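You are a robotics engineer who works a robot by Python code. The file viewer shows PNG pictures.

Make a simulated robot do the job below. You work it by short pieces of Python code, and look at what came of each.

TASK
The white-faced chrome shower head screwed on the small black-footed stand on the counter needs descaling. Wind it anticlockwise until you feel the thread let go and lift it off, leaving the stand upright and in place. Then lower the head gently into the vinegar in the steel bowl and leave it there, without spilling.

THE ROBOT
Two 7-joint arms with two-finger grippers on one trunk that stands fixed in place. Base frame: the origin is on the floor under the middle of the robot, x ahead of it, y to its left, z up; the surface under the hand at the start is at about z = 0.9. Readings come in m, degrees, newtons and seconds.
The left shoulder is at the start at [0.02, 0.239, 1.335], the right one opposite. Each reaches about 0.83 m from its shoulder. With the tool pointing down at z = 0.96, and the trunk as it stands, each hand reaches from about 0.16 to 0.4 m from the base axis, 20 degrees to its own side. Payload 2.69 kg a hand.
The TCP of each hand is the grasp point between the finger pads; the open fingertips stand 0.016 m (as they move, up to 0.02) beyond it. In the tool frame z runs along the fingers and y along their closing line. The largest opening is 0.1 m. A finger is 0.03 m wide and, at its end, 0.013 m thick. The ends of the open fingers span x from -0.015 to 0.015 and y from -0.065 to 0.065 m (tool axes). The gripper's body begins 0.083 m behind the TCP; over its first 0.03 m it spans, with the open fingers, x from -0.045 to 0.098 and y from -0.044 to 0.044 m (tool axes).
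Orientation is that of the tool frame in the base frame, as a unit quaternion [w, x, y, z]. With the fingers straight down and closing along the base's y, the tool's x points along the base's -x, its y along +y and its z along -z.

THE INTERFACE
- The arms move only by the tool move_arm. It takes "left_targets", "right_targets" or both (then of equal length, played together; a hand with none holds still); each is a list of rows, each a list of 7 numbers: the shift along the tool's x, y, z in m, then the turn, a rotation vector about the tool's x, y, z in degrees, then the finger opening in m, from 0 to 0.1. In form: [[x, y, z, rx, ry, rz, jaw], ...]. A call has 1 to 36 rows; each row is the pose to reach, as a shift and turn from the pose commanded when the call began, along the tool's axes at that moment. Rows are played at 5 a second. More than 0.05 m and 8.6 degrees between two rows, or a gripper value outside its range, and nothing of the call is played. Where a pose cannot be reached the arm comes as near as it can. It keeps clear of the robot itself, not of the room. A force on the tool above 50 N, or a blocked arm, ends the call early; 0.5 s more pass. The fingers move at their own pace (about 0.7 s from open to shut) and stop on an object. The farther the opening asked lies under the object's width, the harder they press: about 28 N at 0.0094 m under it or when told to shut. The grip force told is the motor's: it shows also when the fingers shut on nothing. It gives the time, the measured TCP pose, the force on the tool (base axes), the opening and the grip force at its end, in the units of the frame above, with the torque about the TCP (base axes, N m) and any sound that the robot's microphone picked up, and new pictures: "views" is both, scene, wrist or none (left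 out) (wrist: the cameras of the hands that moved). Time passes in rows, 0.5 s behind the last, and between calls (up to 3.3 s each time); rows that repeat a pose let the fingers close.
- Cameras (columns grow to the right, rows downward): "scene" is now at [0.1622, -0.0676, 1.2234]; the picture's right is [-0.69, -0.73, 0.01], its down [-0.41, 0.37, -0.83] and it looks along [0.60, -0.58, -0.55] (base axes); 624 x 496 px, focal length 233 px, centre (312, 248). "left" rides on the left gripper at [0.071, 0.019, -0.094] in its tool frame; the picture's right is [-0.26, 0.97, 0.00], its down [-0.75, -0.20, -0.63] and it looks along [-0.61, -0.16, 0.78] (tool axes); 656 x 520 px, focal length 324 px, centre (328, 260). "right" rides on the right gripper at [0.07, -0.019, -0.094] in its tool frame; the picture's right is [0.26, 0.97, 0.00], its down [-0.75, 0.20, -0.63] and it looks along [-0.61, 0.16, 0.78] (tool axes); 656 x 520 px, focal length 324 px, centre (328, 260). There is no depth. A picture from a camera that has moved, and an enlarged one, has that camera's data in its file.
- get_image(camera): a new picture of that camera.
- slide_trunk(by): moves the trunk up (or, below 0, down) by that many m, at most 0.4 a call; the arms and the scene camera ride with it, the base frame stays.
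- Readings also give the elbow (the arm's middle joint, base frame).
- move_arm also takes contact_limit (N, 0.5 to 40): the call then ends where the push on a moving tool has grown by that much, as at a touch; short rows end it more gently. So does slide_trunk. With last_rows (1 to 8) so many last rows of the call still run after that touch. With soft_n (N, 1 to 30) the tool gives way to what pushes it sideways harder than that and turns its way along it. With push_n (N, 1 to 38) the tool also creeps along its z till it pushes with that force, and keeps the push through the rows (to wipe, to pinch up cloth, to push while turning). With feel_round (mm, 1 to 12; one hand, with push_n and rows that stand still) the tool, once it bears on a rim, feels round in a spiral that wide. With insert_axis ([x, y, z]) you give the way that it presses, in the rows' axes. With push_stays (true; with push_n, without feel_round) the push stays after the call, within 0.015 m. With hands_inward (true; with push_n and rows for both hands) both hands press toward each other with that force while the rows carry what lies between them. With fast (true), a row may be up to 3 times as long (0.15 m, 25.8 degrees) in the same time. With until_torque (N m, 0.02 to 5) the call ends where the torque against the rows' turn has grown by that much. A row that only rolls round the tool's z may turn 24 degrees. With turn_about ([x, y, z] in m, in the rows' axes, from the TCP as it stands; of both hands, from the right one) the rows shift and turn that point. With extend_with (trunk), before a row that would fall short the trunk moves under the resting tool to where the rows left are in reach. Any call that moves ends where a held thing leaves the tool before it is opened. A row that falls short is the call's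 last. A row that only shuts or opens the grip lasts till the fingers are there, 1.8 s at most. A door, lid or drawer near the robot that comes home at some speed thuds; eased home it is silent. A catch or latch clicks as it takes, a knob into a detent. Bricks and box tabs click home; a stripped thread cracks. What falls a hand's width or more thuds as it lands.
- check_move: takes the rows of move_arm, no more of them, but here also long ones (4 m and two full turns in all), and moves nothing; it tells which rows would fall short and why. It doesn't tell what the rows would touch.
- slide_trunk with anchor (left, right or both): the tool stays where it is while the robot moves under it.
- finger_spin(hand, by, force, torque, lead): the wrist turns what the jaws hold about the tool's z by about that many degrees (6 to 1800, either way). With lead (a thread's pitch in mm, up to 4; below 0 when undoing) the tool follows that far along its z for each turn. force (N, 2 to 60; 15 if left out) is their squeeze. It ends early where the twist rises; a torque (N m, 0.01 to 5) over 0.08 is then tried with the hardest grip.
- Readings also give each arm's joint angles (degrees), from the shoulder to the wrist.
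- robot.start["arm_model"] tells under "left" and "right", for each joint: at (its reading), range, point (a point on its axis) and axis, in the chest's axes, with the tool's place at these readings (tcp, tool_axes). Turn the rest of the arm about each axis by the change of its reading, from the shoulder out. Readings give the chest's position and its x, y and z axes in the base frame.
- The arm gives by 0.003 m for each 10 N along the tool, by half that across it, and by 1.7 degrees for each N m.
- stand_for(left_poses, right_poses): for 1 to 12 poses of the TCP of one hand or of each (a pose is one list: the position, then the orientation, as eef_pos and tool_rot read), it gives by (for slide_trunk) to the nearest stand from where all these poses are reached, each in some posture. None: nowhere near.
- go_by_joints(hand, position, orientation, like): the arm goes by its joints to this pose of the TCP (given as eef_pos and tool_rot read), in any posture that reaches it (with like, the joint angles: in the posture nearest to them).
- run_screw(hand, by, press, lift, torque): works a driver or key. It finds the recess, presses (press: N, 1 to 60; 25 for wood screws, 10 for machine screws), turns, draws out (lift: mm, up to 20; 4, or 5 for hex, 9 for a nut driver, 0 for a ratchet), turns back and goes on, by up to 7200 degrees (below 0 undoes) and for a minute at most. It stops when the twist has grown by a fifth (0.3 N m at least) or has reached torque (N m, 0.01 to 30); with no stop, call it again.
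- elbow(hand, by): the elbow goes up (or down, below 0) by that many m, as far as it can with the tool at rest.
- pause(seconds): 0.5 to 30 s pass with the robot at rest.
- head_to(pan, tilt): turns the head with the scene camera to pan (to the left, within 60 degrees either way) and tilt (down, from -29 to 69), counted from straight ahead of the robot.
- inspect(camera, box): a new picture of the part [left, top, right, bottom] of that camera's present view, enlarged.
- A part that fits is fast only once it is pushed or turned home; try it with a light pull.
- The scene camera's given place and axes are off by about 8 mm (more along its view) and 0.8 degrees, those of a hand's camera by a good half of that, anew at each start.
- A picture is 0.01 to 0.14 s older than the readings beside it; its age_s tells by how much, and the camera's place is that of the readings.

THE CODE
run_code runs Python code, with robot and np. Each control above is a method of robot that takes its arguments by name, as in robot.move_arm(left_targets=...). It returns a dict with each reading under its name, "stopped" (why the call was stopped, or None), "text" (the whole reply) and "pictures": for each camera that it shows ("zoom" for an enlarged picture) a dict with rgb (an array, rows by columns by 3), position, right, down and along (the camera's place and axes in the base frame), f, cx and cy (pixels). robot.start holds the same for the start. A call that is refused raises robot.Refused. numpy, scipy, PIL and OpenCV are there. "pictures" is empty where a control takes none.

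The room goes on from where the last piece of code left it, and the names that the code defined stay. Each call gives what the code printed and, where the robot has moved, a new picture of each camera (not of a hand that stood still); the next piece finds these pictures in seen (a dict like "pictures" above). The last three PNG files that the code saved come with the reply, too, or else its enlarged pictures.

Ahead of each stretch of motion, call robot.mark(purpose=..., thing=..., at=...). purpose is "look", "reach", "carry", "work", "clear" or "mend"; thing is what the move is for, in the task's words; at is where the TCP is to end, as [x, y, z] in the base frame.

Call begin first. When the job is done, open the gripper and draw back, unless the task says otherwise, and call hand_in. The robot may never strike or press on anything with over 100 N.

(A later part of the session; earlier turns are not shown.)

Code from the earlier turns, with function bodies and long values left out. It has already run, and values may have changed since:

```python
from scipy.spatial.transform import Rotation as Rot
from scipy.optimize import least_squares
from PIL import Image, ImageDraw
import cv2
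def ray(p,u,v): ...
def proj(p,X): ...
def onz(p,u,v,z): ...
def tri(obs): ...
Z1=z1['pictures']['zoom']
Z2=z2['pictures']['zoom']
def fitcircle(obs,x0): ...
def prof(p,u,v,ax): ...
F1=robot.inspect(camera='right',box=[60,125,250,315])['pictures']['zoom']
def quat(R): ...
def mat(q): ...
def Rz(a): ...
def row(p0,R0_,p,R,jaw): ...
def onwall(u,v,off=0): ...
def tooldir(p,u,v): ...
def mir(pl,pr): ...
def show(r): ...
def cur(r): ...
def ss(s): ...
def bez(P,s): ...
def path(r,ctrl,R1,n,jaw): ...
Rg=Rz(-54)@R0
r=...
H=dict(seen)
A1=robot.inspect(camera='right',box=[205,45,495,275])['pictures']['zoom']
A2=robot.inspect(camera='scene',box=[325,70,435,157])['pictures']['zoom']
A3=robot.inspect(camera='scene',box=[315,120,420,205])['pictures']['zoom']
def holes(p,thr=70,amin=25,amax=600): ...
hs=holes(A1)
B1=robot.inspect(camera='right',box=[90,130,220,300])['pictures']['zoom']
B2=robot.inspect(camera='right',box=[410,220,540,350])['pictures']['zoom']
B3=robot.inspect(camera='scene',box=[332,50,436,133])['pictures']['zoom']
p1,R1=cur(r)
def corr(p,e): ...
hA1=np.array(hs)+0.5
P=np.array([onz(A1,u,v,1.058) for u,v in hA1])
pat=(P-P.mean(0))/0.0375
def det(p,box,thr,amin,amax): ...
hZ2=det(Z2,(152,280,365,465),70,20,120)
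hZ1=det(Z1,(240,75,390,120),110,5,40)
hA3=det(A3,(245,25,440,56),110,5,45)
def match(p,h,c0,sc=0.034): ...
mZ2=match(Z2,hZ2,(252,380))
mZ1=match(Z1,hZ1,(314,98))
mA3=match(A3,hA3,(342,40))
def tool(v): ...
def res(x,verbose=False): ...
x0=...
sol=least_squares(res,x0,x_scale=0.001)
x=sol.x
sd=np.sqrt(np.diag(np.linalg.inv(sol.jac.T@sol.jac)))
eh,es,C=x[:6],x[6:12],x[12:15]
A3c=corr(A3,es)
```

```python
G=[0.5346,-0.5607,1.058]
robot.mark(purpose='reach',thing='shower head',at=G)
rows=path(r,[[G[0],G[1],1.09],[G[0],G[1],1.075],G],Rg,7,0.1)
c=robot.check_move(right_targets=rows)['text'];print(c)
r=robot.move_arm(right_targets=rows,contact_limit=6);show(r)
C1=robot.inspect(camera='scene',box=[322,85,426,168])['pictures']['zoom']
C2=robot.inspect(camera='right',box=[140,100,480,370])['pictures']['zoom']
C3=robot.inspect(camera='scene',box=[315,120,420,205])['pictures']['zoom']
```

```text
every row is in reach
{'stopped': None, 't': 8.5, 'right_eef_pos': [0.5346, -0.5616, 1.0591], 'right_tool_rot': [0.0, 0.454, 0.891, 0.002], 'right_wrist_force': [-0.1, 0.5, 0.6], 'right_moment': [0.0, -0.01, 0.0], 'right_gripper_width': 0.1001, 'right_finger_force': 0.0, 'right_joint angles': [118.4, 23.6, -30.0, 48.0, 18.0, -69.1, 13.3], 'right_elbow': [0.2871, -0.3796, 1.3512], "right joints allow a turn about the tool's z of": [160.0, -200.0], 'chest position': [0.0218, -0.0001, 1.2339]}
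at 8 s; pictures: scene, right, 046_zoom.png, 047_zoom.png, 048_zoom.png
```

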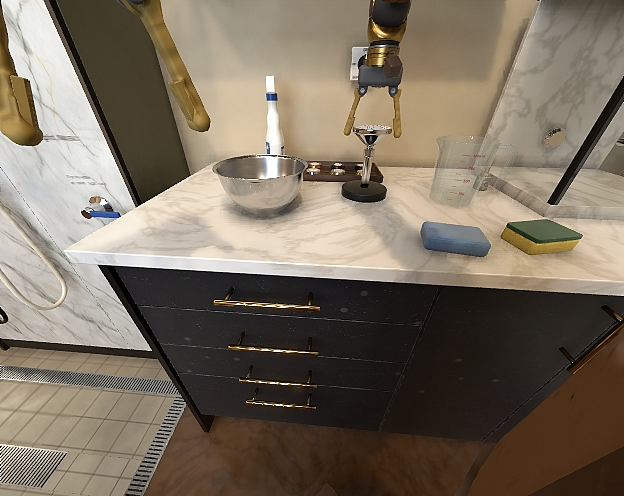

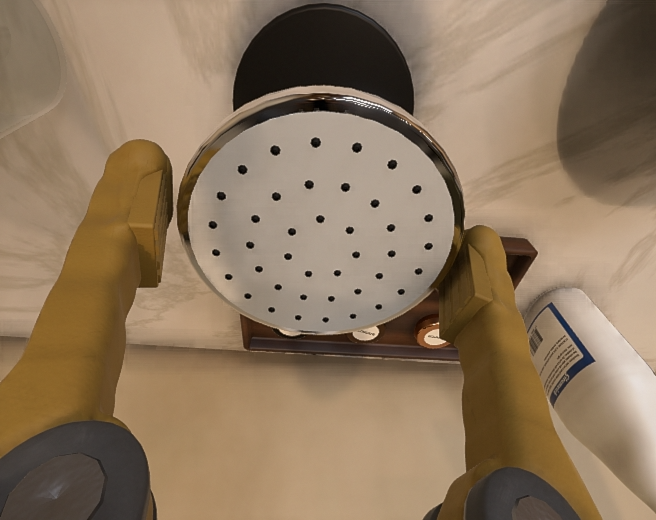

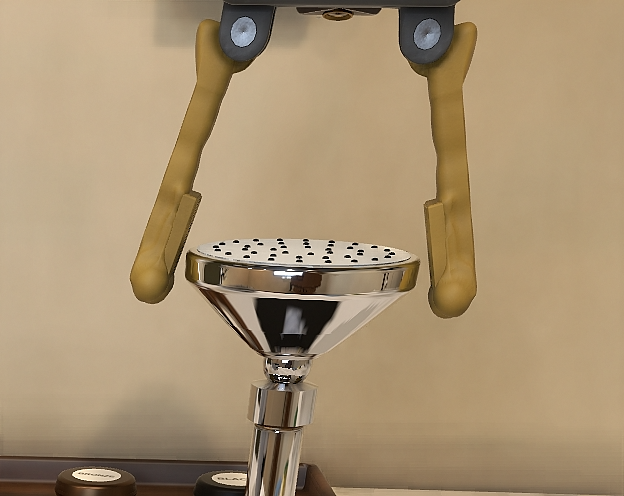

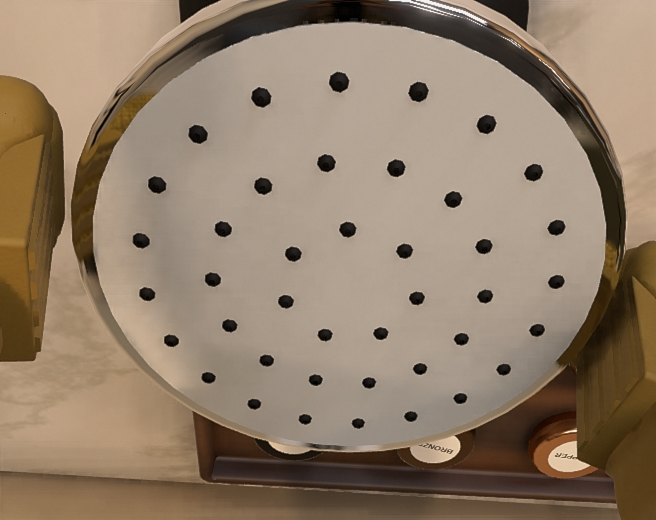

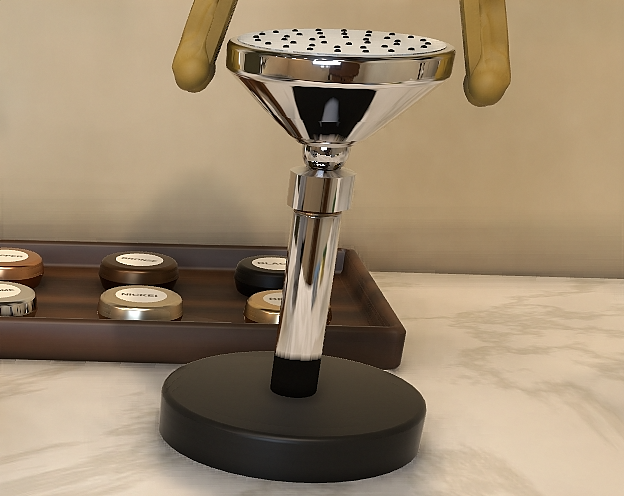

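```python
def zoom(cam,box): return robot.inspect(camera=cam,box=box)['pictures']['zoom']
robot.mark(purpose='work',thing='shower head',at=G)
p,Rn=cur(r);d=Rn.T@np.array([G[0]-p[0],G[1]-p[1],0]);print(d)
d=[float(v) for v in d]
rows=[[d[0],d[1],0,0,0,0,0.084]]*3+[[d[0],d[1],0,0,0,-a,0.084] for a in (3,8,14,20)]
r=robot.move_arm(right_targets=rows);print(r['text'])
D3=zoom('scene',[315,120,420,205])
dif=np.abs(D3['rgb'].astype(int)-C3['rgb'].astype(int)).clip(0,63)*4
Image.fromarray(np.hstack([C3['rgb'][:,130:500],D3['rgb'][:,130:500],dif[:,130:500].astype(np.uint8)])).save('cmp.png')
```

```text
[0.0007 0.0005 0.    ]
t: 10.6
left_eef_pos: [0.4233, -0.0787, 1.115]
left_tool_rot: [-0.002, 0.0, 1.0, 0.001]
left_wrist_force: [0.3, 0.1, 0.3]
left_moment: [-0.01, 0.01, 0.01]
left_gripper_width: 0.1001
left_finger_force: 0.1
left_joint angles: [133.2, -9.7, 53.0, 82.7, -35.8, -63.6, 63.8]
left_elbow: [0.2602, 0.1647, 1.4376]
right_eef_pos: [0.5354, -0.5609, 1.0599]
right_tool_rot: [0.004, 0.295, 0.956, 0.002]
right_wrist_force: [1.8, -2.5, 2.5]
right_moment: [0.02, -0.01, -0.14]
right_gripper_width: 0.0944
right_finger_force: 26.1
right_joint angles: [119.5, 24.7, -26.9, 48.7, 14.0, -67.9, -4.8]
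right_elbow: [0.2801, -0.387, 1.353]
right joints allow a turn about the tool's z of: [180.0, -180.0]
trunk travel left (down, up): [-0.461, 0.229]
chest position: [0.0218, -0.0003, 1.2339]
chest axes: [[0.9998, 0.0001, -0.0174], [-0.0001, 1.0, 0.0003], [0.0174, -0.0003, 0.9998]]
head pan, tilt: [-40.1, 32.7]
at 11 s; pictures: scene, right, cmp.png
```

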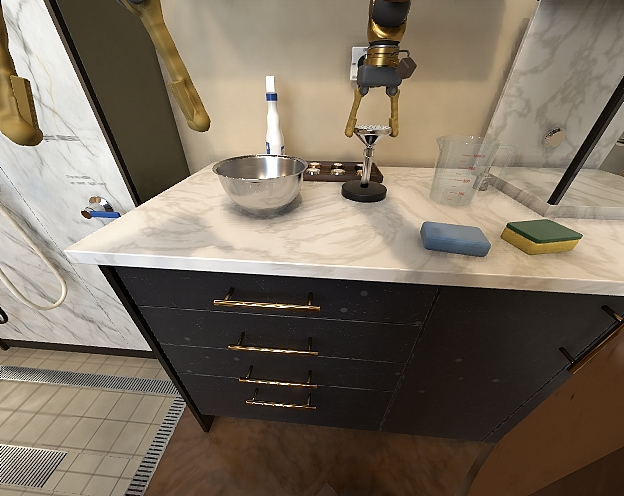

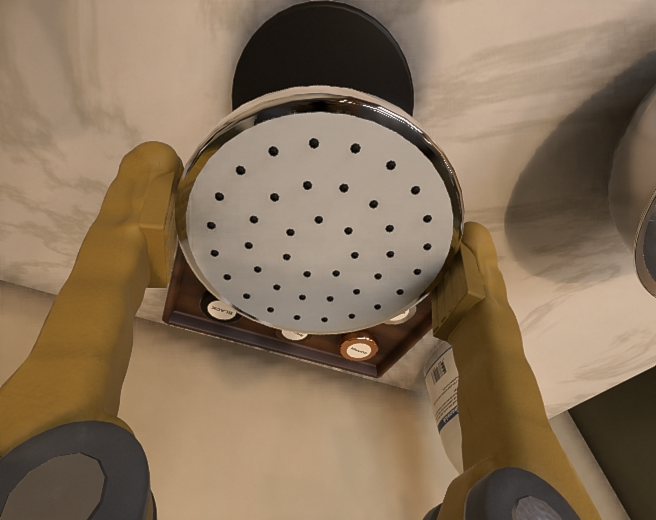

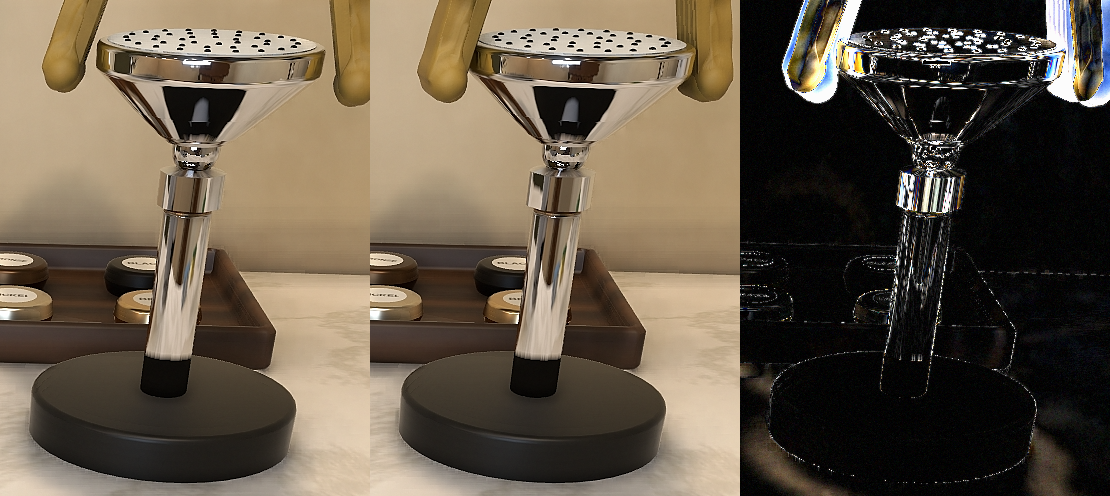

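```python
from scipy.ndimage import map_coordinates
def footedge(p,e,z,angs,c=(0.5346,-0.5607),r0=0.059,w=0.004):
    q=corr(p,e);g=p['rgb'].astype(float).mean(2);rr=np.linspace(r0-w,r0+w,161);out=[]
    for a in np.radians(angs):
        uv=proj(q,np.stack([c[0]+rr*np.cos(a),c[1]+rr*np.sin(a),z+0*rr],1))-0.5
        v=map_coordinates(g,[uv[:,1],uv[:,0]],order=1,mode='nearest');dv=np.gradient(v).clip(0,None)
        k=cv2.GaussianBlur(dv[None],(0,0),5)[0].argmax();m=np.abs(np.arange(161)-k)<25
        out.append((rr*dv**2*m).sum()/(dv**2*m).sum())
    return np.array(out)
def spec(angs,e_):
    e_=e_-np.polyval(np.polyfit(angs,e_,5),angs)
    sp=[(N,(e_*np.exp(-1j*N*np.radians(angs))).mean()*2) for N in range(16,100,4)]
    sp.sort(key=lambda t:-abs(t[1]))
    return [(N,round(abs(s)*1000,3),round(float((-np.degrees(np.angle(s))/N)%(360/N)),2)) for N,s in sp[:3]]
angs=np.arange(60,195,0.25)
for nm,p in(('Z1',Z1),('A3',A3),('C3',C3),('D3',D3)):
    print(nm,spec(angs,footedge(p,es,0.905,angs,w=0.008)))
E1=zoom('right',[225,0,425,130])
E2=zoom('scene',[340,135,400,205])
```

```text
Z1 [(40, np.float64(0.062), 6.29), (56, np.float64(0.041), 2.75), (72, np.float64(0.036), 0.02)]
A3 [(40, np.float64(0.057), 5.28), (36, np.float64(0.048), 6.37), (72, np.float64(0.04), 3.58)]
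C3 [(72, np.float64(0.053), 3.63), (40, np.float64(0.041), 5.16), (36, np.float64(0.041), 5.82)]
D3 [(72, np.float64(0.037), 3.81), (64, np.float64(0.035), 5.56), (76, np.float64(0.033), 1.15)]
at 11 s; pictures: 053_zoom.png, 054_zoom.png
```

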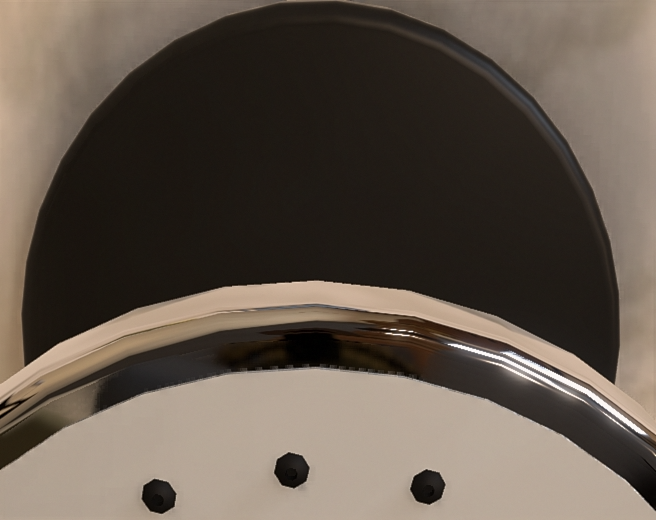

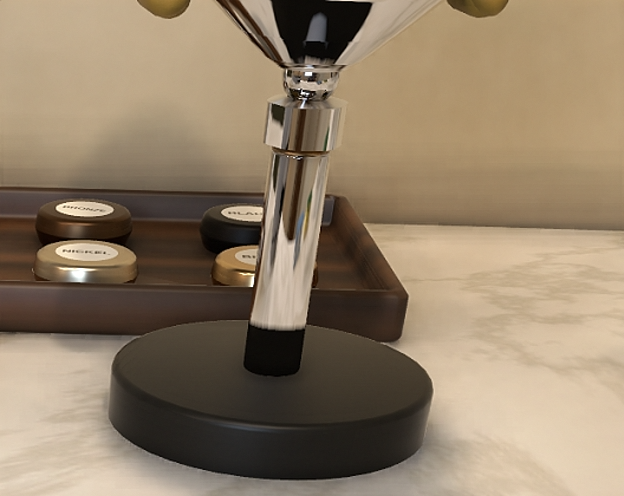

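```python
def phase(p,angs,z=0.922,N=40):
    e_=footedge(p,eh,z,angs,w=0.007);e_=e_-np.polyval(np.polyfit(angs-angs.mean(),e_,6),angs-angs.mean())
    s=(e_.clip(-3e-4,3e-4)*np.exp(-1j*N*np.radians(angs))).mean()*2
    return round(abs(s)*1000,3),round(float((-np.degrees(np.angle(s))/N)%(360/N)),2)
for N in (36,40,48):
    print(N,'Z2',phase(Z2,np.arange(20,290,0.25),N=N),'F1',phase(F1,np.arange(120,290,0.25),N=N),'H',phase(H['right'],np.arange(60,200,0.25),N=N),'E1',phase(E1,np.arange(60,235,0.25),N=N),'seen',phase(seen['right'],np.arange(60,235,0.25),N=N))
```

```text
36 Z2 (np.float64(0.02), 8.02) F1 (np.float64(0.023), 6.06) H (np.float64(0.009), 5.49) E1 (np.float64(0.021), 1.08) seen (np.float64(0.018), 1.6)
40 Z2 (np.float64(0.008), 1.14) F1 (np.float64(0.038), 8.53) H (np.float64(0.054), 5.07) E1 (np.float64(0.043), 5.24) seen (np.float64(0.037), 5.15)
48 Z2 (np.float64(0.009), 5.67) F1 (np.float64(0.013), 3.65) H (np.float64(0.017), 5.96) E1 (np.float64(0.011), 2.56) seen (np.float64(0.012), 2.55)
at 11 s; pictures: none, as the robot has not moved
```

```python
from scipy.ndimage import gaussian_filter1d, median_filter
def footres(p,angs,z=0.922,e=None):
    q=corr(p,eh if e is None else e);g=p['rgb'].astype(float).mean(2);rr=np.linspace(0.05,0.07,401);out=[]
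    for a in np.radians(angs):
        uv=proj(q,np.stack([G[0]+rr*np.cos(a),G[1]+rr*np.sin(a),z+0*rr],1))-0.5
        v=map_coordinates(g,[uv[:,1],uv[:,0]],order=1,mode='nearest')
        k=gaussian_filter1d(v,8,order=1).argmax();k=min(max(k,30),370)
        lo,hi=v[k-30:k-22].mean(),v[k+22:k+30].mean()
        out.append(rr[k+22]-((v[k-22:k+22]-lo)/(hi-lo+1e-6)).sum()*(rr[1]-rr[0]))
    out=np.array(out);return (gaussian_filter1d(out,2)-gaussian_filter1d(out,20))*1000
im=Image.new('RGB',(1200,600),'white');dr=ImageDraw.Draw(im);angs=np.arange(50,250,0.25)
for a in np.arange(5.1+45,250,9): dr.line([((a-50)*6,0),((a-50)*6,600)],fill=(200,200,200))
for i,(nm,p) in enumerate((('H',H['right']),('E1',E1),('seen',seen['right']))):
    e_=footres(p,angs).clip(-.2,.2);dr.line([((a-50)*6,100+200*i-v*450) for a,v in zip(angs,e_)],fill='black');dr.text((5,10+200*i),nm,fill='red')
    for lo,hi in((68,122),(122,176),(176,230)):
        m=(angs>=lo)&(angs<hi);s=(e_[m]*np.exp(-40j*np.radians(angs[m]))).mean()*2;print(nm,lo,hi,round(abs(s),3),round((-np.degrees(np.angle(s))/40)%9,2))
im.save('ph.png')
```

```text
H 68 122 0.088 4.37
H 122 176 0.035 4.75
H 176 230 0.049 5.0
E1 68 122 0.047 2.72
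E1 122 176 0.067 4.12
E1 176 230 0.069 6.12
seen 68 122 0.052 3.32
seen 122 176 0.067 3.62
seen 176 230 0.062 5.86
at 11 s; pictures: ph.png
```

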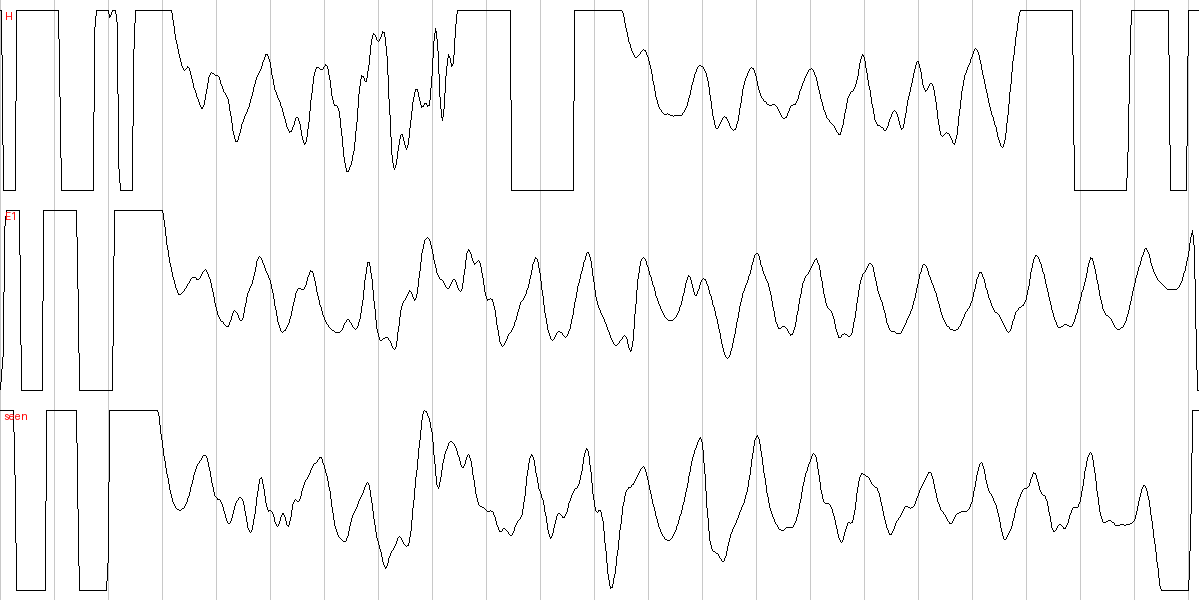

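```python
def footpts(p,angs,z=0.922):
    q=corr(p,eh);g=p['rgb'].astype(float).mean(2);rr=np.linspace(0.05,0.07,401);out=[]
    for a in np.radians(angs):
        uv=proj(q,np.stack([G[0]+rr*np.cos(a),G[1]+rr*np.sin(a),z+0*rr],1))-0.5
        v=map_coordinates(g,[uv[:,1],uv[:,0]],order=1,mode='nearest')
        k=gaussian_filter1d(v,8,order=1).argmax();k=min(max(k,30),370)
        lo,hi=v[k-30:k-22].mean(),v[k+22:k+30].mean()
        if hi-lo<25 or lo>60 or uv[k+30,1]<0: continue
        R_=rr[k+22]-((v[k-22:k+22]-lo)/(hi-lo)).sum()*(rr[1]-rr[0]);out.append([G[0]+R_*np.cos(a),G[1]+R_*np.sin(a)])
    return np.array(out)
def footphase(p,half=72):
    a0=np.degrees(np.arctan2(p['position'][1]-G[1],p['position'][0]-G[0]))
    P=footpts(p,np.arange(a0-half,a0+half,0.25))
    s=least_squares(lambda x:np.hypot(*(P-x[:2]).T)-x[2],[G[0],G[1],0.06],loss='soft_l1',f_scale=2e-4).x
    a=np.arctan2(P[:,1]-s[1],P[:,0]-s[0]);e_=(np.hypot(*(P-s[:2]).T)-s[2]).clip(-1e-3,1e-3);e_=(e_-gaussian_filter1d(e_,20)).clip(-2e-4,2e-4)
    c=(e_*np.exp(-40j*a)).mean()*2
    return s,round(float(abs(c))*1000,3),round(float(-np.degrees(np.angle(c))/40)%9,2)
for nm,p in (('H',H['right']),('E1',E1),('seen',seen['right'])): print(nm,footphase(p,66),footphase(p,72))
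```

```text
H (array([ 0.535 , -0.5602,  0.0596]), 0.065, 5.25) (array([ 0.535 , -0.5602,  0.0596]), 0.068, 5.2)
E1 (array([ 0.5364, -0.5608,  0.0601]), 0.073, 5.2) (array([ 0.5365, -0.5608,  0.0602]), 0.076, 5.22)
seen (array([ 0.5364, -0.5608,  0.0601]), 0.057, 4.94) (array([ 0.5364, -0.5608,  0.0601]), 0.055, 4.99)
at 11 s; pictures: none, as the robot has not moved
```

```python
def trap(n):
    w=np.ones(n);w[0]=w[-1]=0.35;w[1]=w[-2]=0.75;return np.cumsum(w)/w.sum()
def rollrows(a,rise,n,jaw): return [[0,0,float(-rise*s),0,0,float(a*s),jaw] for s in trap(n)]
robot.mark(purpose='work',thing='shower head',at=[G[0],G[1],1.061])
try:
    r=robot.move_arm(right_targets=rollrows(-165,0.0008,12,0.084))
except robot.Refused as e:
    print(e);r=robot.move_arm(right_targets=rollrows(-165,0.0008,22,0.084))
print(r['text'])
D4=zoom('scene',[315,120,420,205]);E3=zoom('right',[225,0,425,130]);print(footphase(E3))
Image.fromarray(np.hstack([C3['rgb'][:,130:500],D4['rgb'][:,130:500]])).resize((1480,992),Image.LANCZOS).save('cmp.png')
```

```text
t: 13.5
left_eef_pos: [0.4226, -0.0772, 1.1146]
left_tool_rot: [-0.002, 0.0, 1.0, 0.0]
left_wrist_force: [-0.1, 0.0, 0.3]
left_moment: [-0.01, -0.04, -0.02]
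left_gripper_width: 0.1001
left_finger_force: 0.1
left_joint angles: [133.2, -9.6, 53.0, 82.7, -35.8, -63.6, 63.8]
left_elbow: [0.2593, 0.1606, 1.4359]
right_eef_pos: [0.5335, -0.5589, 1.06]
right_tool_rot: [0.002, 0.911, -0.413, 0.0]
right_wrist_force: [0.4, 2.2, 0.4]
right_moment: [-0.23, 0.34, -0.06]
right_gripper_width: 0.0944
right_finger_force: 25.7
right_joint angles: [123.2, 35.0, -3.3, 49.5, -16.3, -68.1, -157.1]
right_elbow: [0.2576, -0.4253, 1.355]
right joints allow a turn about the tool's z of: [350.0, -20.0]
trunk travel left (down, up): [-0.461, 0.229]
chest position: [0.0217, 0.0005, 1.2337]
chest axes: [[0.9998, 0.0, -0.0174], [0.0, 1.0, -0.0004], [0.0174, 0.0004, 0.9998]]
head pan, tilt: [-40.1, 32.7]
(array([ 0.5336, -0.5594,  0.0599]), 0.071, 5.03)
at 14 s; pictures: scene, right, cmp.png
```

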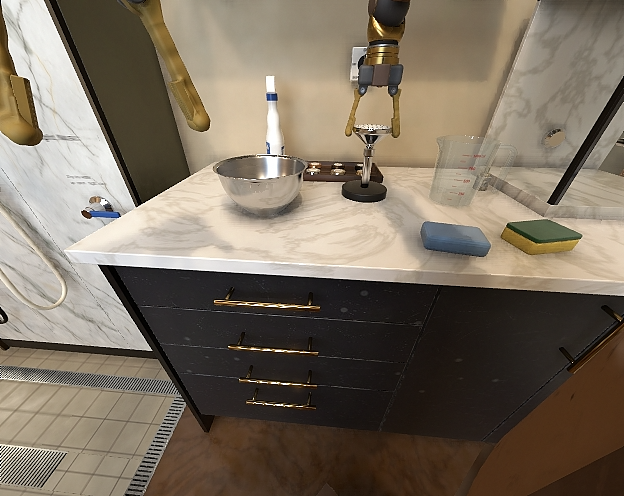

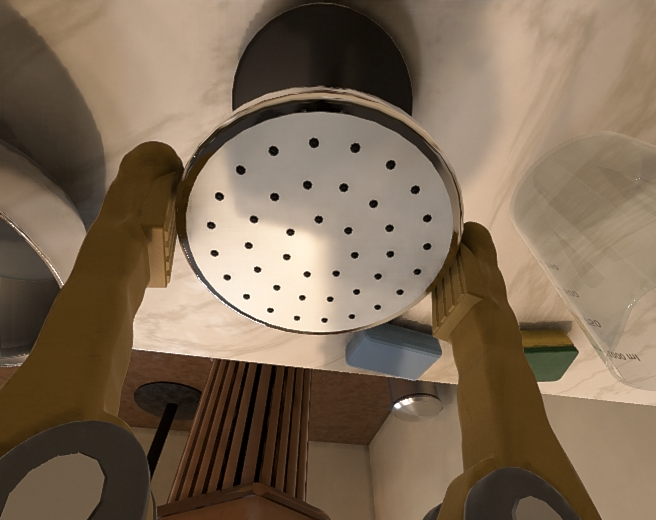

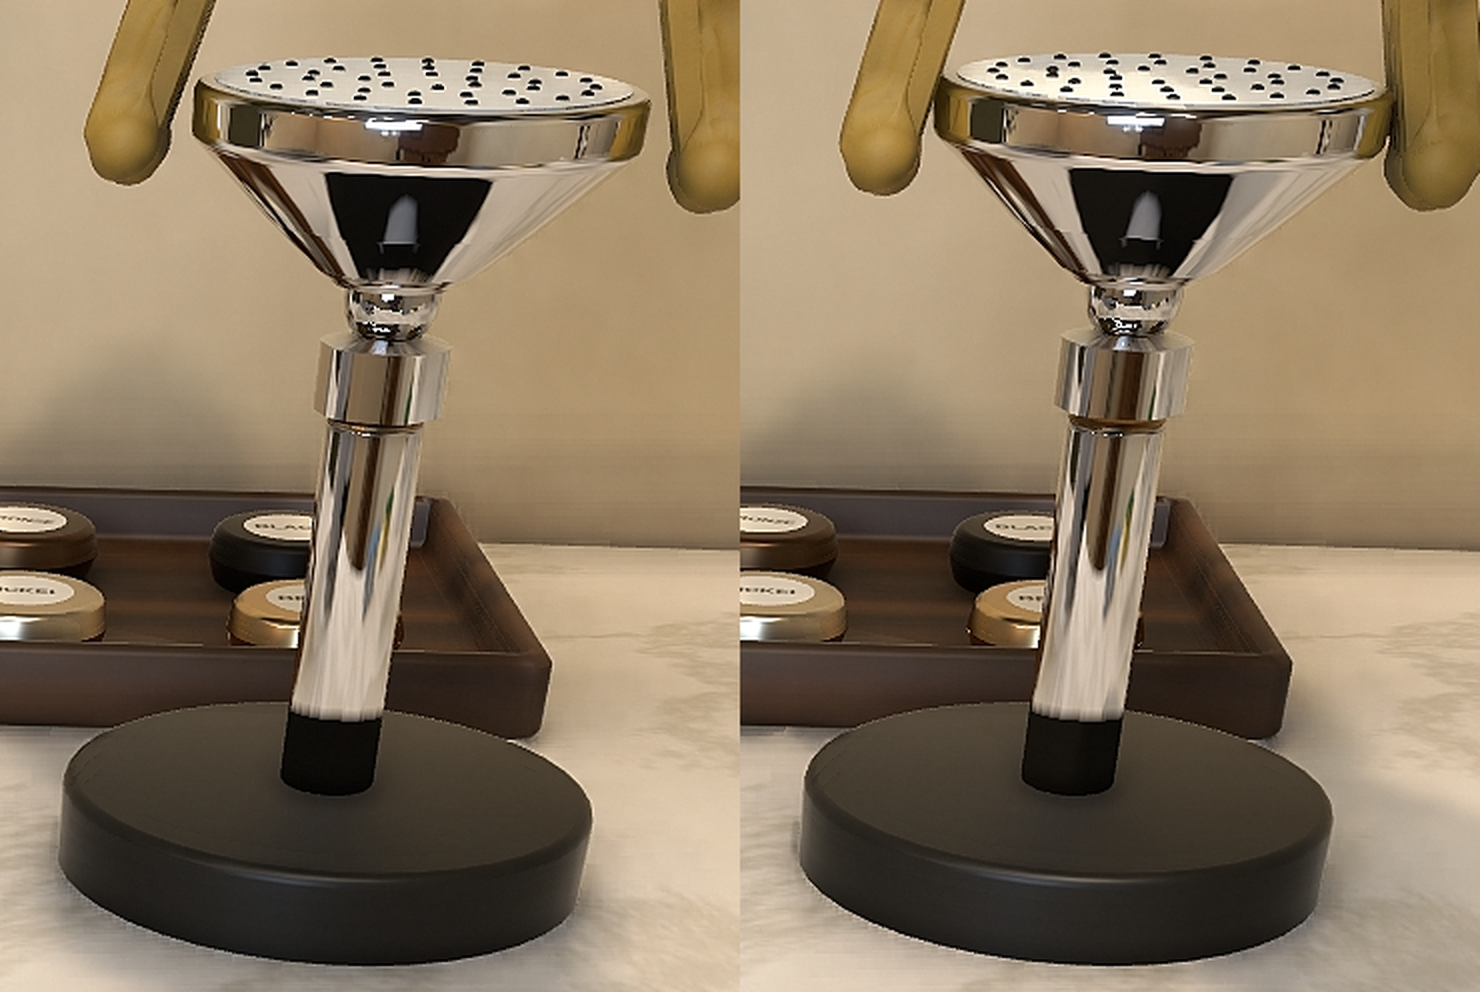

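```python
def back(a=320,n=16,dz=0.0):
    rows=[[0,0,0,0,0,0,0.1]]
    for s in trap(n): rows.append([0,0,float(-0.0015*min(1,8*s,8*(1-s))-dz*s),0,0,float(a*s),0.1])
    return rows
robot.mark(purpose='work',thing='shower head',at=[G[0],G[1],1.063])
rows=back();rows.append(rows[-1][:6]+[0.085])
r=robot.move_arm(right_targets=rows);show(r)
if r['stopped'] is None and 0.09<r['right_gripper_width']<0.098:
    rows=rollrows(-320,0.0017,20,0.085);rows.append([0,0,-0.0027,0,0,-320,0.085])
    r=robot.move_arm(right_targets=rows);print(r['text'])
D5=zoom('scene',[315,120,420,205]);E3=zoom('right',[225,0,425,130]);print(footphase(E3))
Image.fromarray(np.hstack([C3['rgb'][:,130:500],D5['rgb'][:,130:500]])).resize((1480,992),Image.LANCZOS).save('cmp.png')
```

```text
{'stopped': None, 't': 18.2, 'right_eef_pos': [0.5348, -0.5601, 1.0607], 'right_tool_rot': [0.0, 0.997, -0.079, 0.002], 'right_wrist_force': [-1.6, 1.9, 0.7], 'right_moment': [0.08, -0.07, 0.02], 'right_gripper_width': 0.0941, 'right_finger_force': 22.1, 'right_joint angles': [113.6, 16.7, -47.3, 49.4, 39.4, -72.5, 140.0], 'right_elbow': [0.3039, -0.353, 1.337], "right joints allow a turn about the tool's z of": [30.0, -340.0], 'chest position': [0.0215, -0.0, 1.2335]}
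t: 22.8
left_eef_pos: [0.4224, -0.0775, 1.1146]
left_tool_rot: [-0.001, 0.0, 1.0, 0.0]
left_wrist_force: [0.4, 0.3, -0.3]
left_moment: [-0.01, 0.0, -0.01]
left_gripper_width: 0.1001
left_finger_force: 0.0
left_joint angles: [133.2, -9.7, 52.9, 82.7, -35.8, -63.6, 63.8]
left_elbow: [0.2614, 0.1592, 1.4337]
right_eef_pos: [0.5347, -0.5584, 1.0609]
right_tool_rot: [0.0, 0.912, -0.411, -0.001]
right_wrist_force: [-1.9, 3.7, -1.7]
right_moment: [-0.08, -0.01, 0.0]
right_gripper_width: 0.0941
right_finger_force: 22.1
right_joint angles: [122.8, 34.5, -4.2, 48.7, -14.6, -68.6, -158.2]
right_elbow: [0.256, -0.4227, 1.3525]
right joints allow a turn about the tool's z of: [350.0, -20.0]
trunk travel left (down, up): [-0.461, 0.229]
chest position: [0.0215, 0.0003, 1.2341]
chest axes: [[0.9999, 0.0, -0.0171], [0.0, 1.0, -0.0002], [0.0171, 0.0002, 0.9999]]
head pan, tilt: [-40.1, 32.7]
(array([ 0.5325, -0.5595,  0.0597]), 0.06, 4.65)
at 23 s; pictures: scene, cmp.png
```

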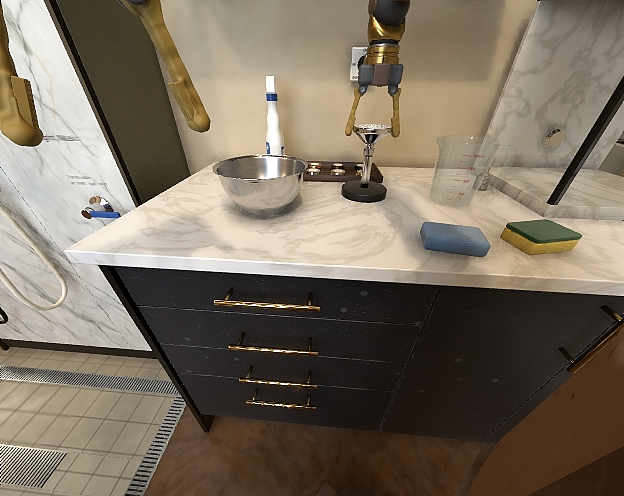

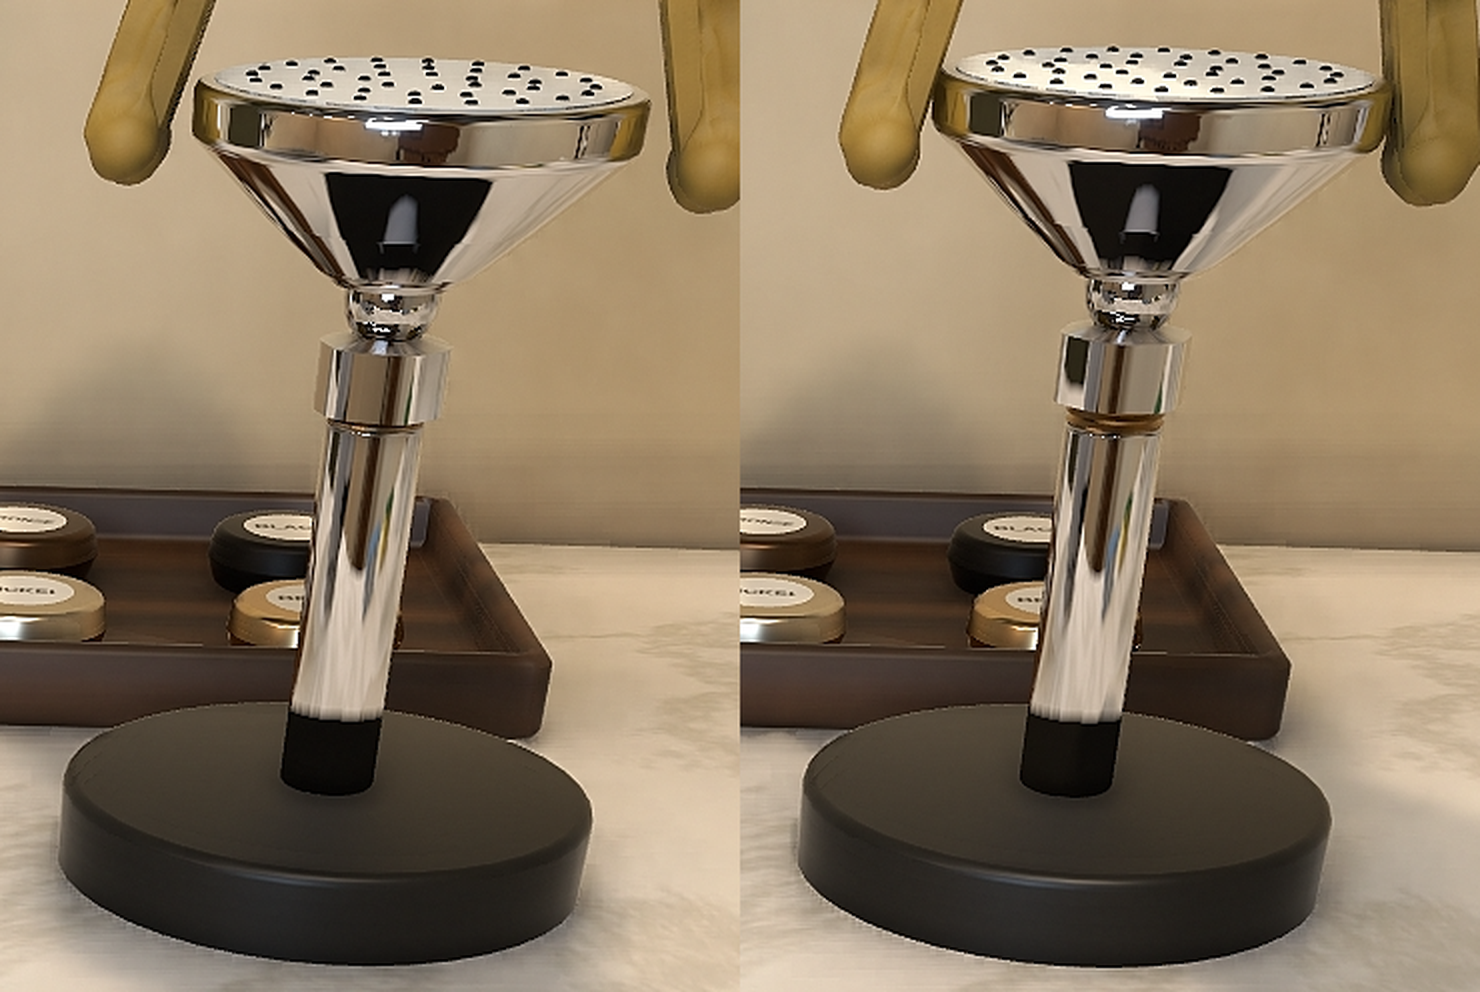

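```python
robot.mark(purpose='work',thing='shower head',at=[G[0],G[1],1.063])
r=robot.move_arm(right_targets=[[0,0,-0.001,0,0,0,0.085],[0,0,-0.002,0,0,0,0.085]]);show(r)
D6=zoom('scene',[315,120,420,205])
Image.fromarray(np.hstack([D5['rgb'][:,130:500],D6['rgb'][:,130:500]])).resize((1480,992),Image.LANCZOS).save('cmp.png')
```

```text
{'stopped': None, 't': 23.2, 'right_eef_pos': [0.5347, -0.5584, 1.0609], 'right_tool_rot': [0.0, 0.912, -0.411, -0.001], 'right_wrist_force': [-2.1, 2.6, -3.7], 'right_moment': [-0.05, -0.02, 0.0], 'right_gripper_width': 0.0941, 'right_finger_force': 22.4, 'right_joint angles': [122.8, 34.6, -4.2, 48.7, -14.6, -68.6, -158.3], 'right_elbow': [0.256, -0.4227, 1.3525], "right joints allow a turn about the tool's z of": [350.0, -20.0], 'chest position': [0.0217, 0.0002, 1.2341]}
at 23 s; pictures: scene, cmp.png
```

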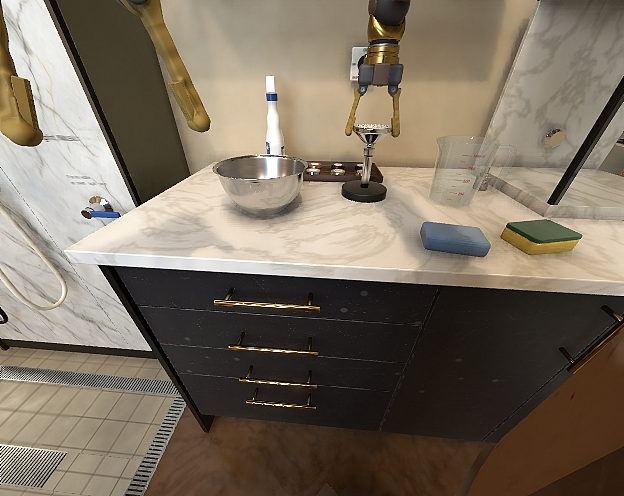

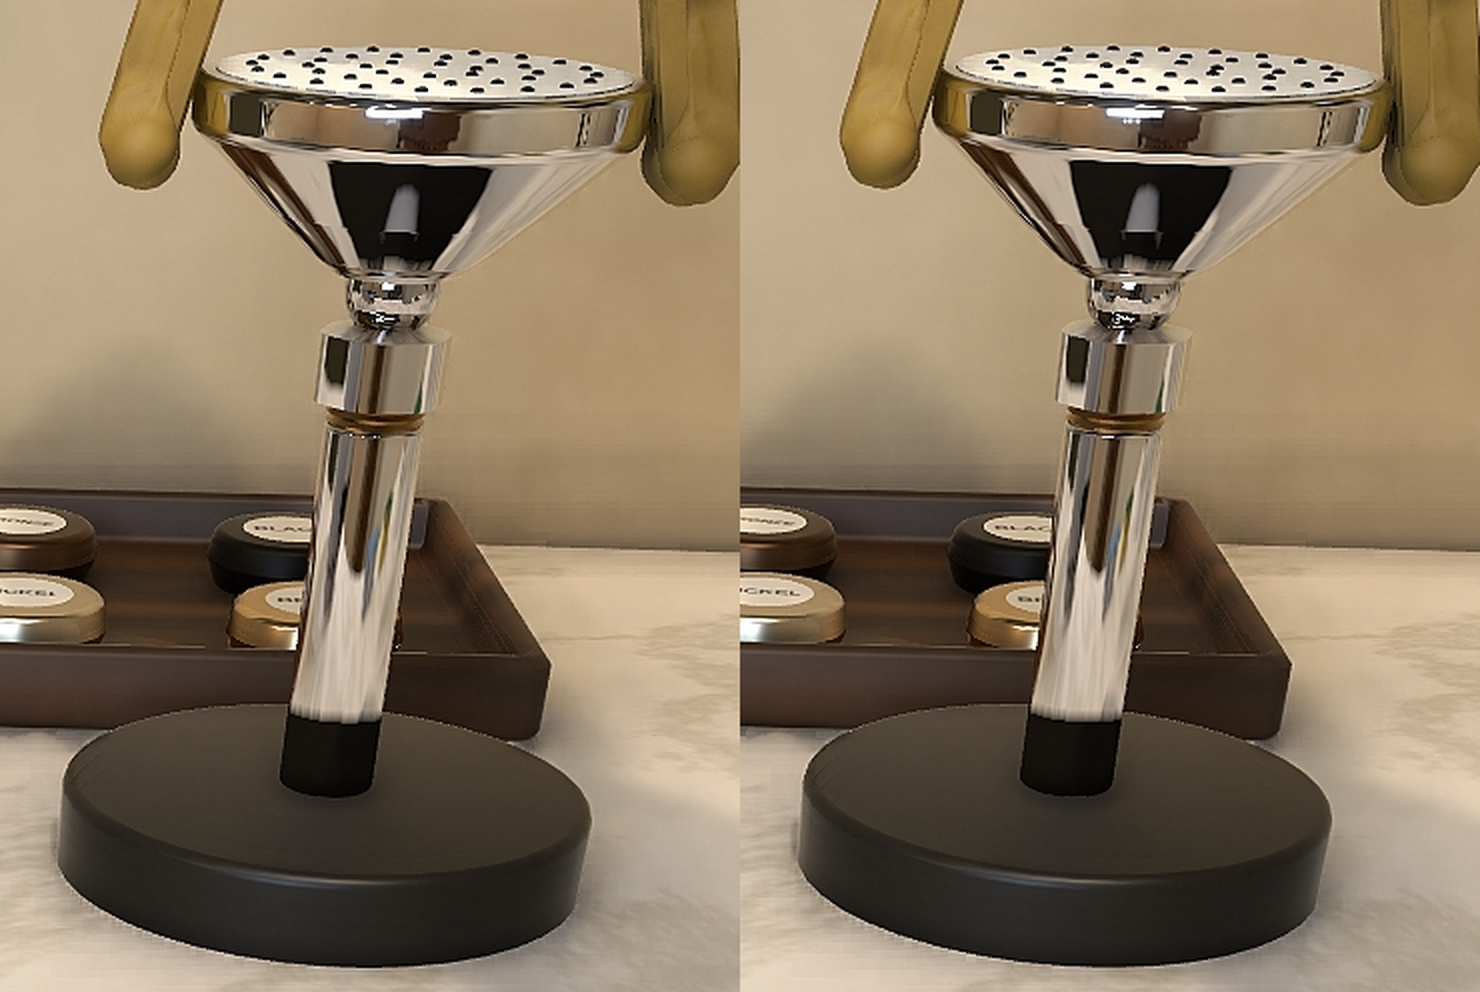

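```python
def stroke(dz,zend):
    global r
    robot.mark(purpose='work',thing='shower head',at=[G[0],G[1],zend])
    rows=[[0,0,0,0,0,0,0.1]]+[[0,0,float(-dz*s**3),0,0,float(320*s),0.1] for s in trap(16)];rows.append(rows[-1][:6]+[0.085])
    r=robot.move_arm(right_targets=rows);show(r)
    if r['stopped'] is None and 0.09<r['right_gripper_width']<0.098:
        rows=rollrows(-320,0.0016,20,0.085);rows[-1][2]-=0.002;rows.append([0,0,-0.0056,0,0,-320,0.085])
        r=robot.move_arm(right_targets=rows);print(r['text'])
    D=zoom('scene',[315,120,420,205]);E=zoom('right',[225,0,425,130]);print(footphase(E))
    return D
D7=stroke(-0.003,1.065)
Image.fromarray(np.hstack([D6['rgb'][:,130:500],D7['rgb'][:,130:500]])).resize((1480,992),Image.LANCZOS).save('cmp.png')
```

```text
{'stopped': None, 't': 28.2, 'right_eef_pos': [0.5341, -0.5594, 1.0616], 'right_tool_rot': [0.0, 0.997, -0.08, 0.002], 'right_wrist_force': [-0.7, 1.6, -0.3], 'right_moment': [-0.16, -0.02, 0.01], 'right_gripper_width': 0.0925, 'right_finger_force': 18.5, 'right_joint angles': [114.0, 17.3, -45.9, 48.9, 37.6, -72.4, 140.7], 'right_elbow': [0.3053, -0.3529, 1.3401], "right joints allow a turn about the tool's z of": [30.0, -340.0], 'chest position': [0.0217, 0.0002, 1.2342]}
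t: 32.9
left_eef_pos: [0.4232, -0.0789, 1.1142]
left_tool_rot: [-0.002, 0.0, 1.0, 0.001]
left_wrist_force: [0.1, -0.6, 0.2]
left_moment: [-0.04, 0.03, 0.0]
left_gripper_width: 0.1001
left_finger_force: 0.1
left_joint angles: [133.2, -9.6, 53.0, 82.7, -35.7, -63.7, 63.8]
left_elbow: [0.2629, 0.1626, 1.4356]
right_eef_pos: [0.5348, -0.5614, 1.0635]
right_tool_rot: [0.0, 0.911, -0.412, -0.001]
right_wrist_force: [-0.4, 2.3, -7.4]
right_moment: [-0.06, -0.05, 0.0]
right_gripper_width: 0.0925
right_finger_force: 19.1
right_joint angles: [123.1, 35.0, -3.2, 48.5, -16.0, -69.2, -157.6]
right_elbow: [0.2584, -0.4253, 1.3539]
right joints allow a turn about the tool's z of: [350.0, -20.0]
trunk travel left (down, up): [-0.462, 0.228]
chest position: [0.0216, -0.0004, 1.2345]
chest axes: [[0.9998, 0.0, -0.0178], [0.0, 1.0, 0.0003], [0.0178, -0.0003, 0.9998]]
head pan, tilt: [-40.1, 32.7]
(array([ 0.5344, -0.559 ,  0.0597]), 0.058, 4.72)
at 33 s; pictures: scene, cmp.png
```

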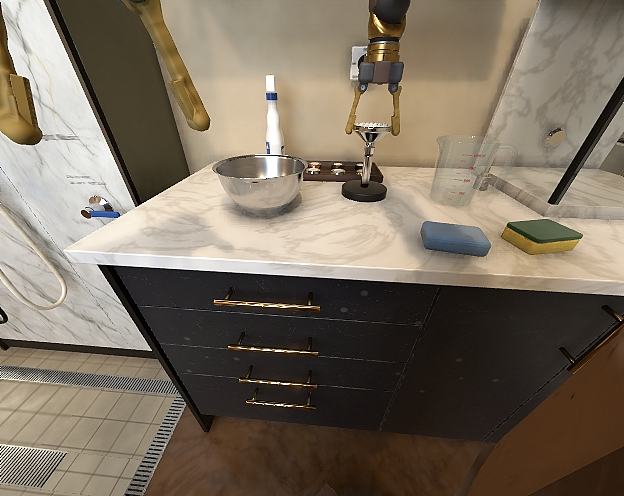

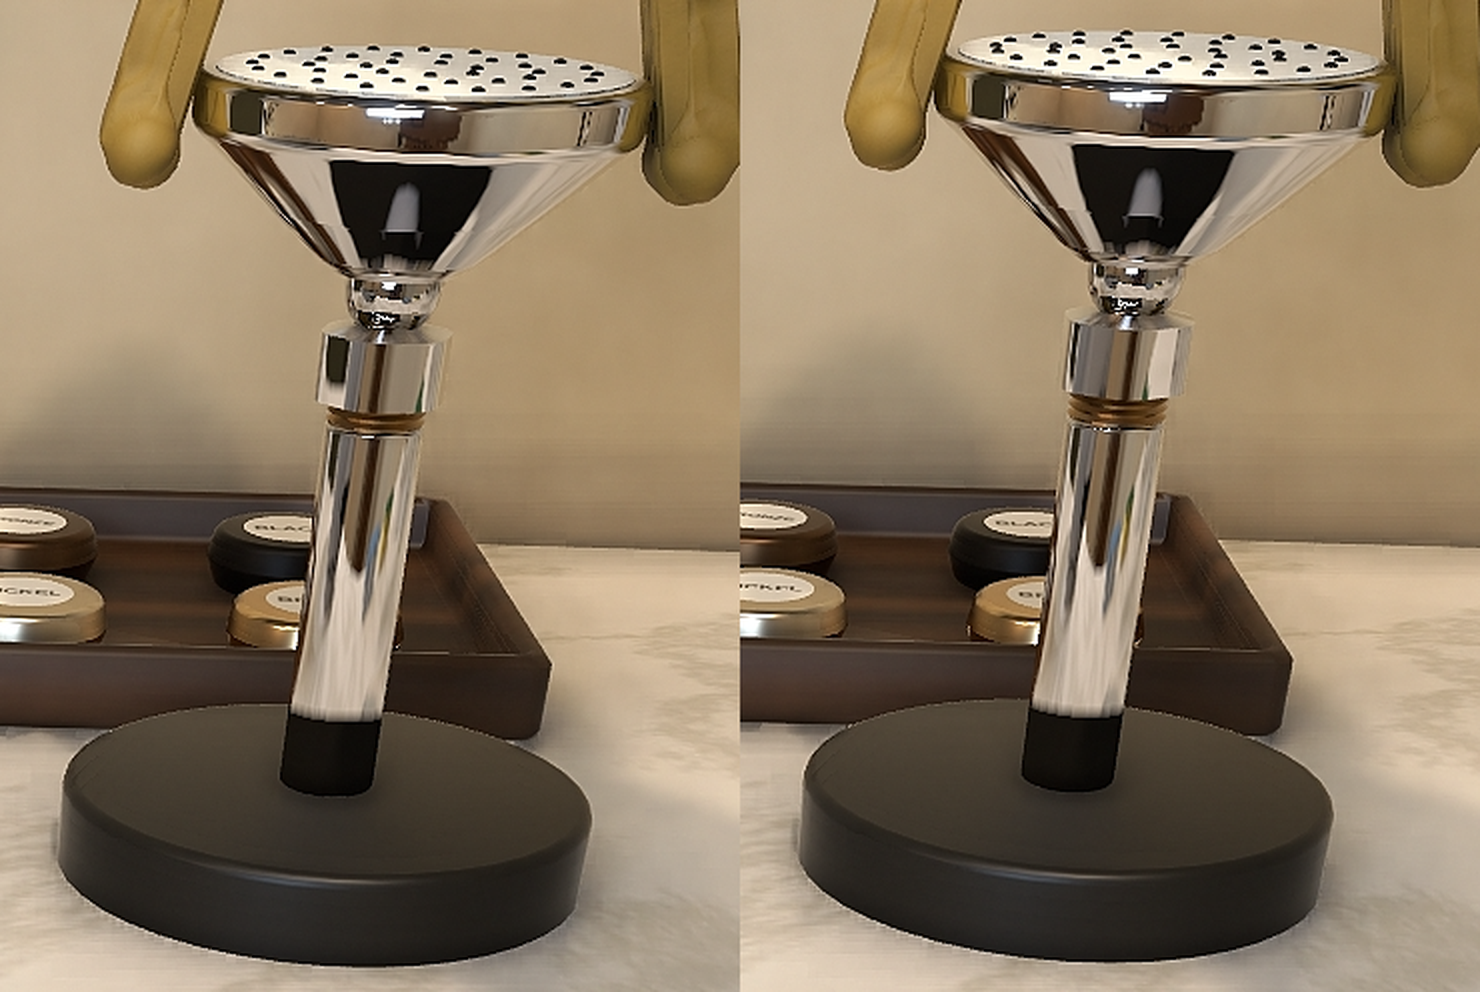

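```python
D8=stroke(-0.004,1.067)
Image.fromarray(np.hstack([D7['rgb'][:,130:500],D8['rgb'][:,130:500]])).resize((1480,992),Image.LANCZOS).save('cmp.png')
```

```text
{'stopped': None, 't': 38.4, 'right_eef_pos': [0.536, -0.559, 1.0627], 'right_tool_rot': [0.001, 0.997, -0.078, 0.003], 'right_wrist_force': [-0.4, 0.9, -0.5], 'right_moment': [0.07, 0.03, 0.02], 'right_gripper_width': 0.0938, 'right_finger_force': 22.5, 'right_joint angles': [114.4, 17.4, -45.4, 48.9, 36.9, -72.3, 141.0], 'right_elbow': [0.3031, -0.3572, 1.3436], "right joints allow a turn about the tool's z of": [30.0, -340.0], 'chest position': [0.0211, -0.0001, 1.2346]}
t: 42.9
left_eef_pos: [0.4236, -0.0793, 1.114]
left_tool_rot: [-0.002, 0.0, 1.0, 0.001]
left_wrist_force: [0.0, -0.3, -0.5]
left_moment: [0.03, -0.02, 0.0]
left_gripper_width: 0.1001
left_finger_force: 0.1
left_joint angles: [133.3, -9.6, 53.0, 82.7, -35.7, -63.7, 63.8]
left_elbow: [0.2629, 0.1626, 1.4356]
right_eef_pos: [0.5348, -0.5603, 1.0649]
right_tool_rot: [-0.002, 0.912, -0.411, 0.0]
right_wrist_force: [1.8, -0.2, -7.6]
right_moment: [-0.07, -0.03, -0.03]
right_gripper_width: 0.0938
right_finger_force: 22.3
right_joint angles: [123.5, 34.9, -3.4, 48.8, -15.9, -69.1, -157.7]
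right_elbow: [0.2587, -0.424, 1.356]
right joints allow a turn about the tool's z of: [350.0, -20.0]
trunk travel left (down, up): [-0.461, 0.229]
chest position: [0.022, -0.0008, 1.2344]
chest axes: [[0.9998, 0.0, -0.0181], [0.0, 1.0, 0.0007], [0.0181, -0.0007, 0.9998]]
head pan, tilt: [-40.1, 32.7]
(array([ 0.5342, -0.5598,  0.06  ]), 0.065, 5.07)
at 43 s; pictures: scene, cmp.png
```

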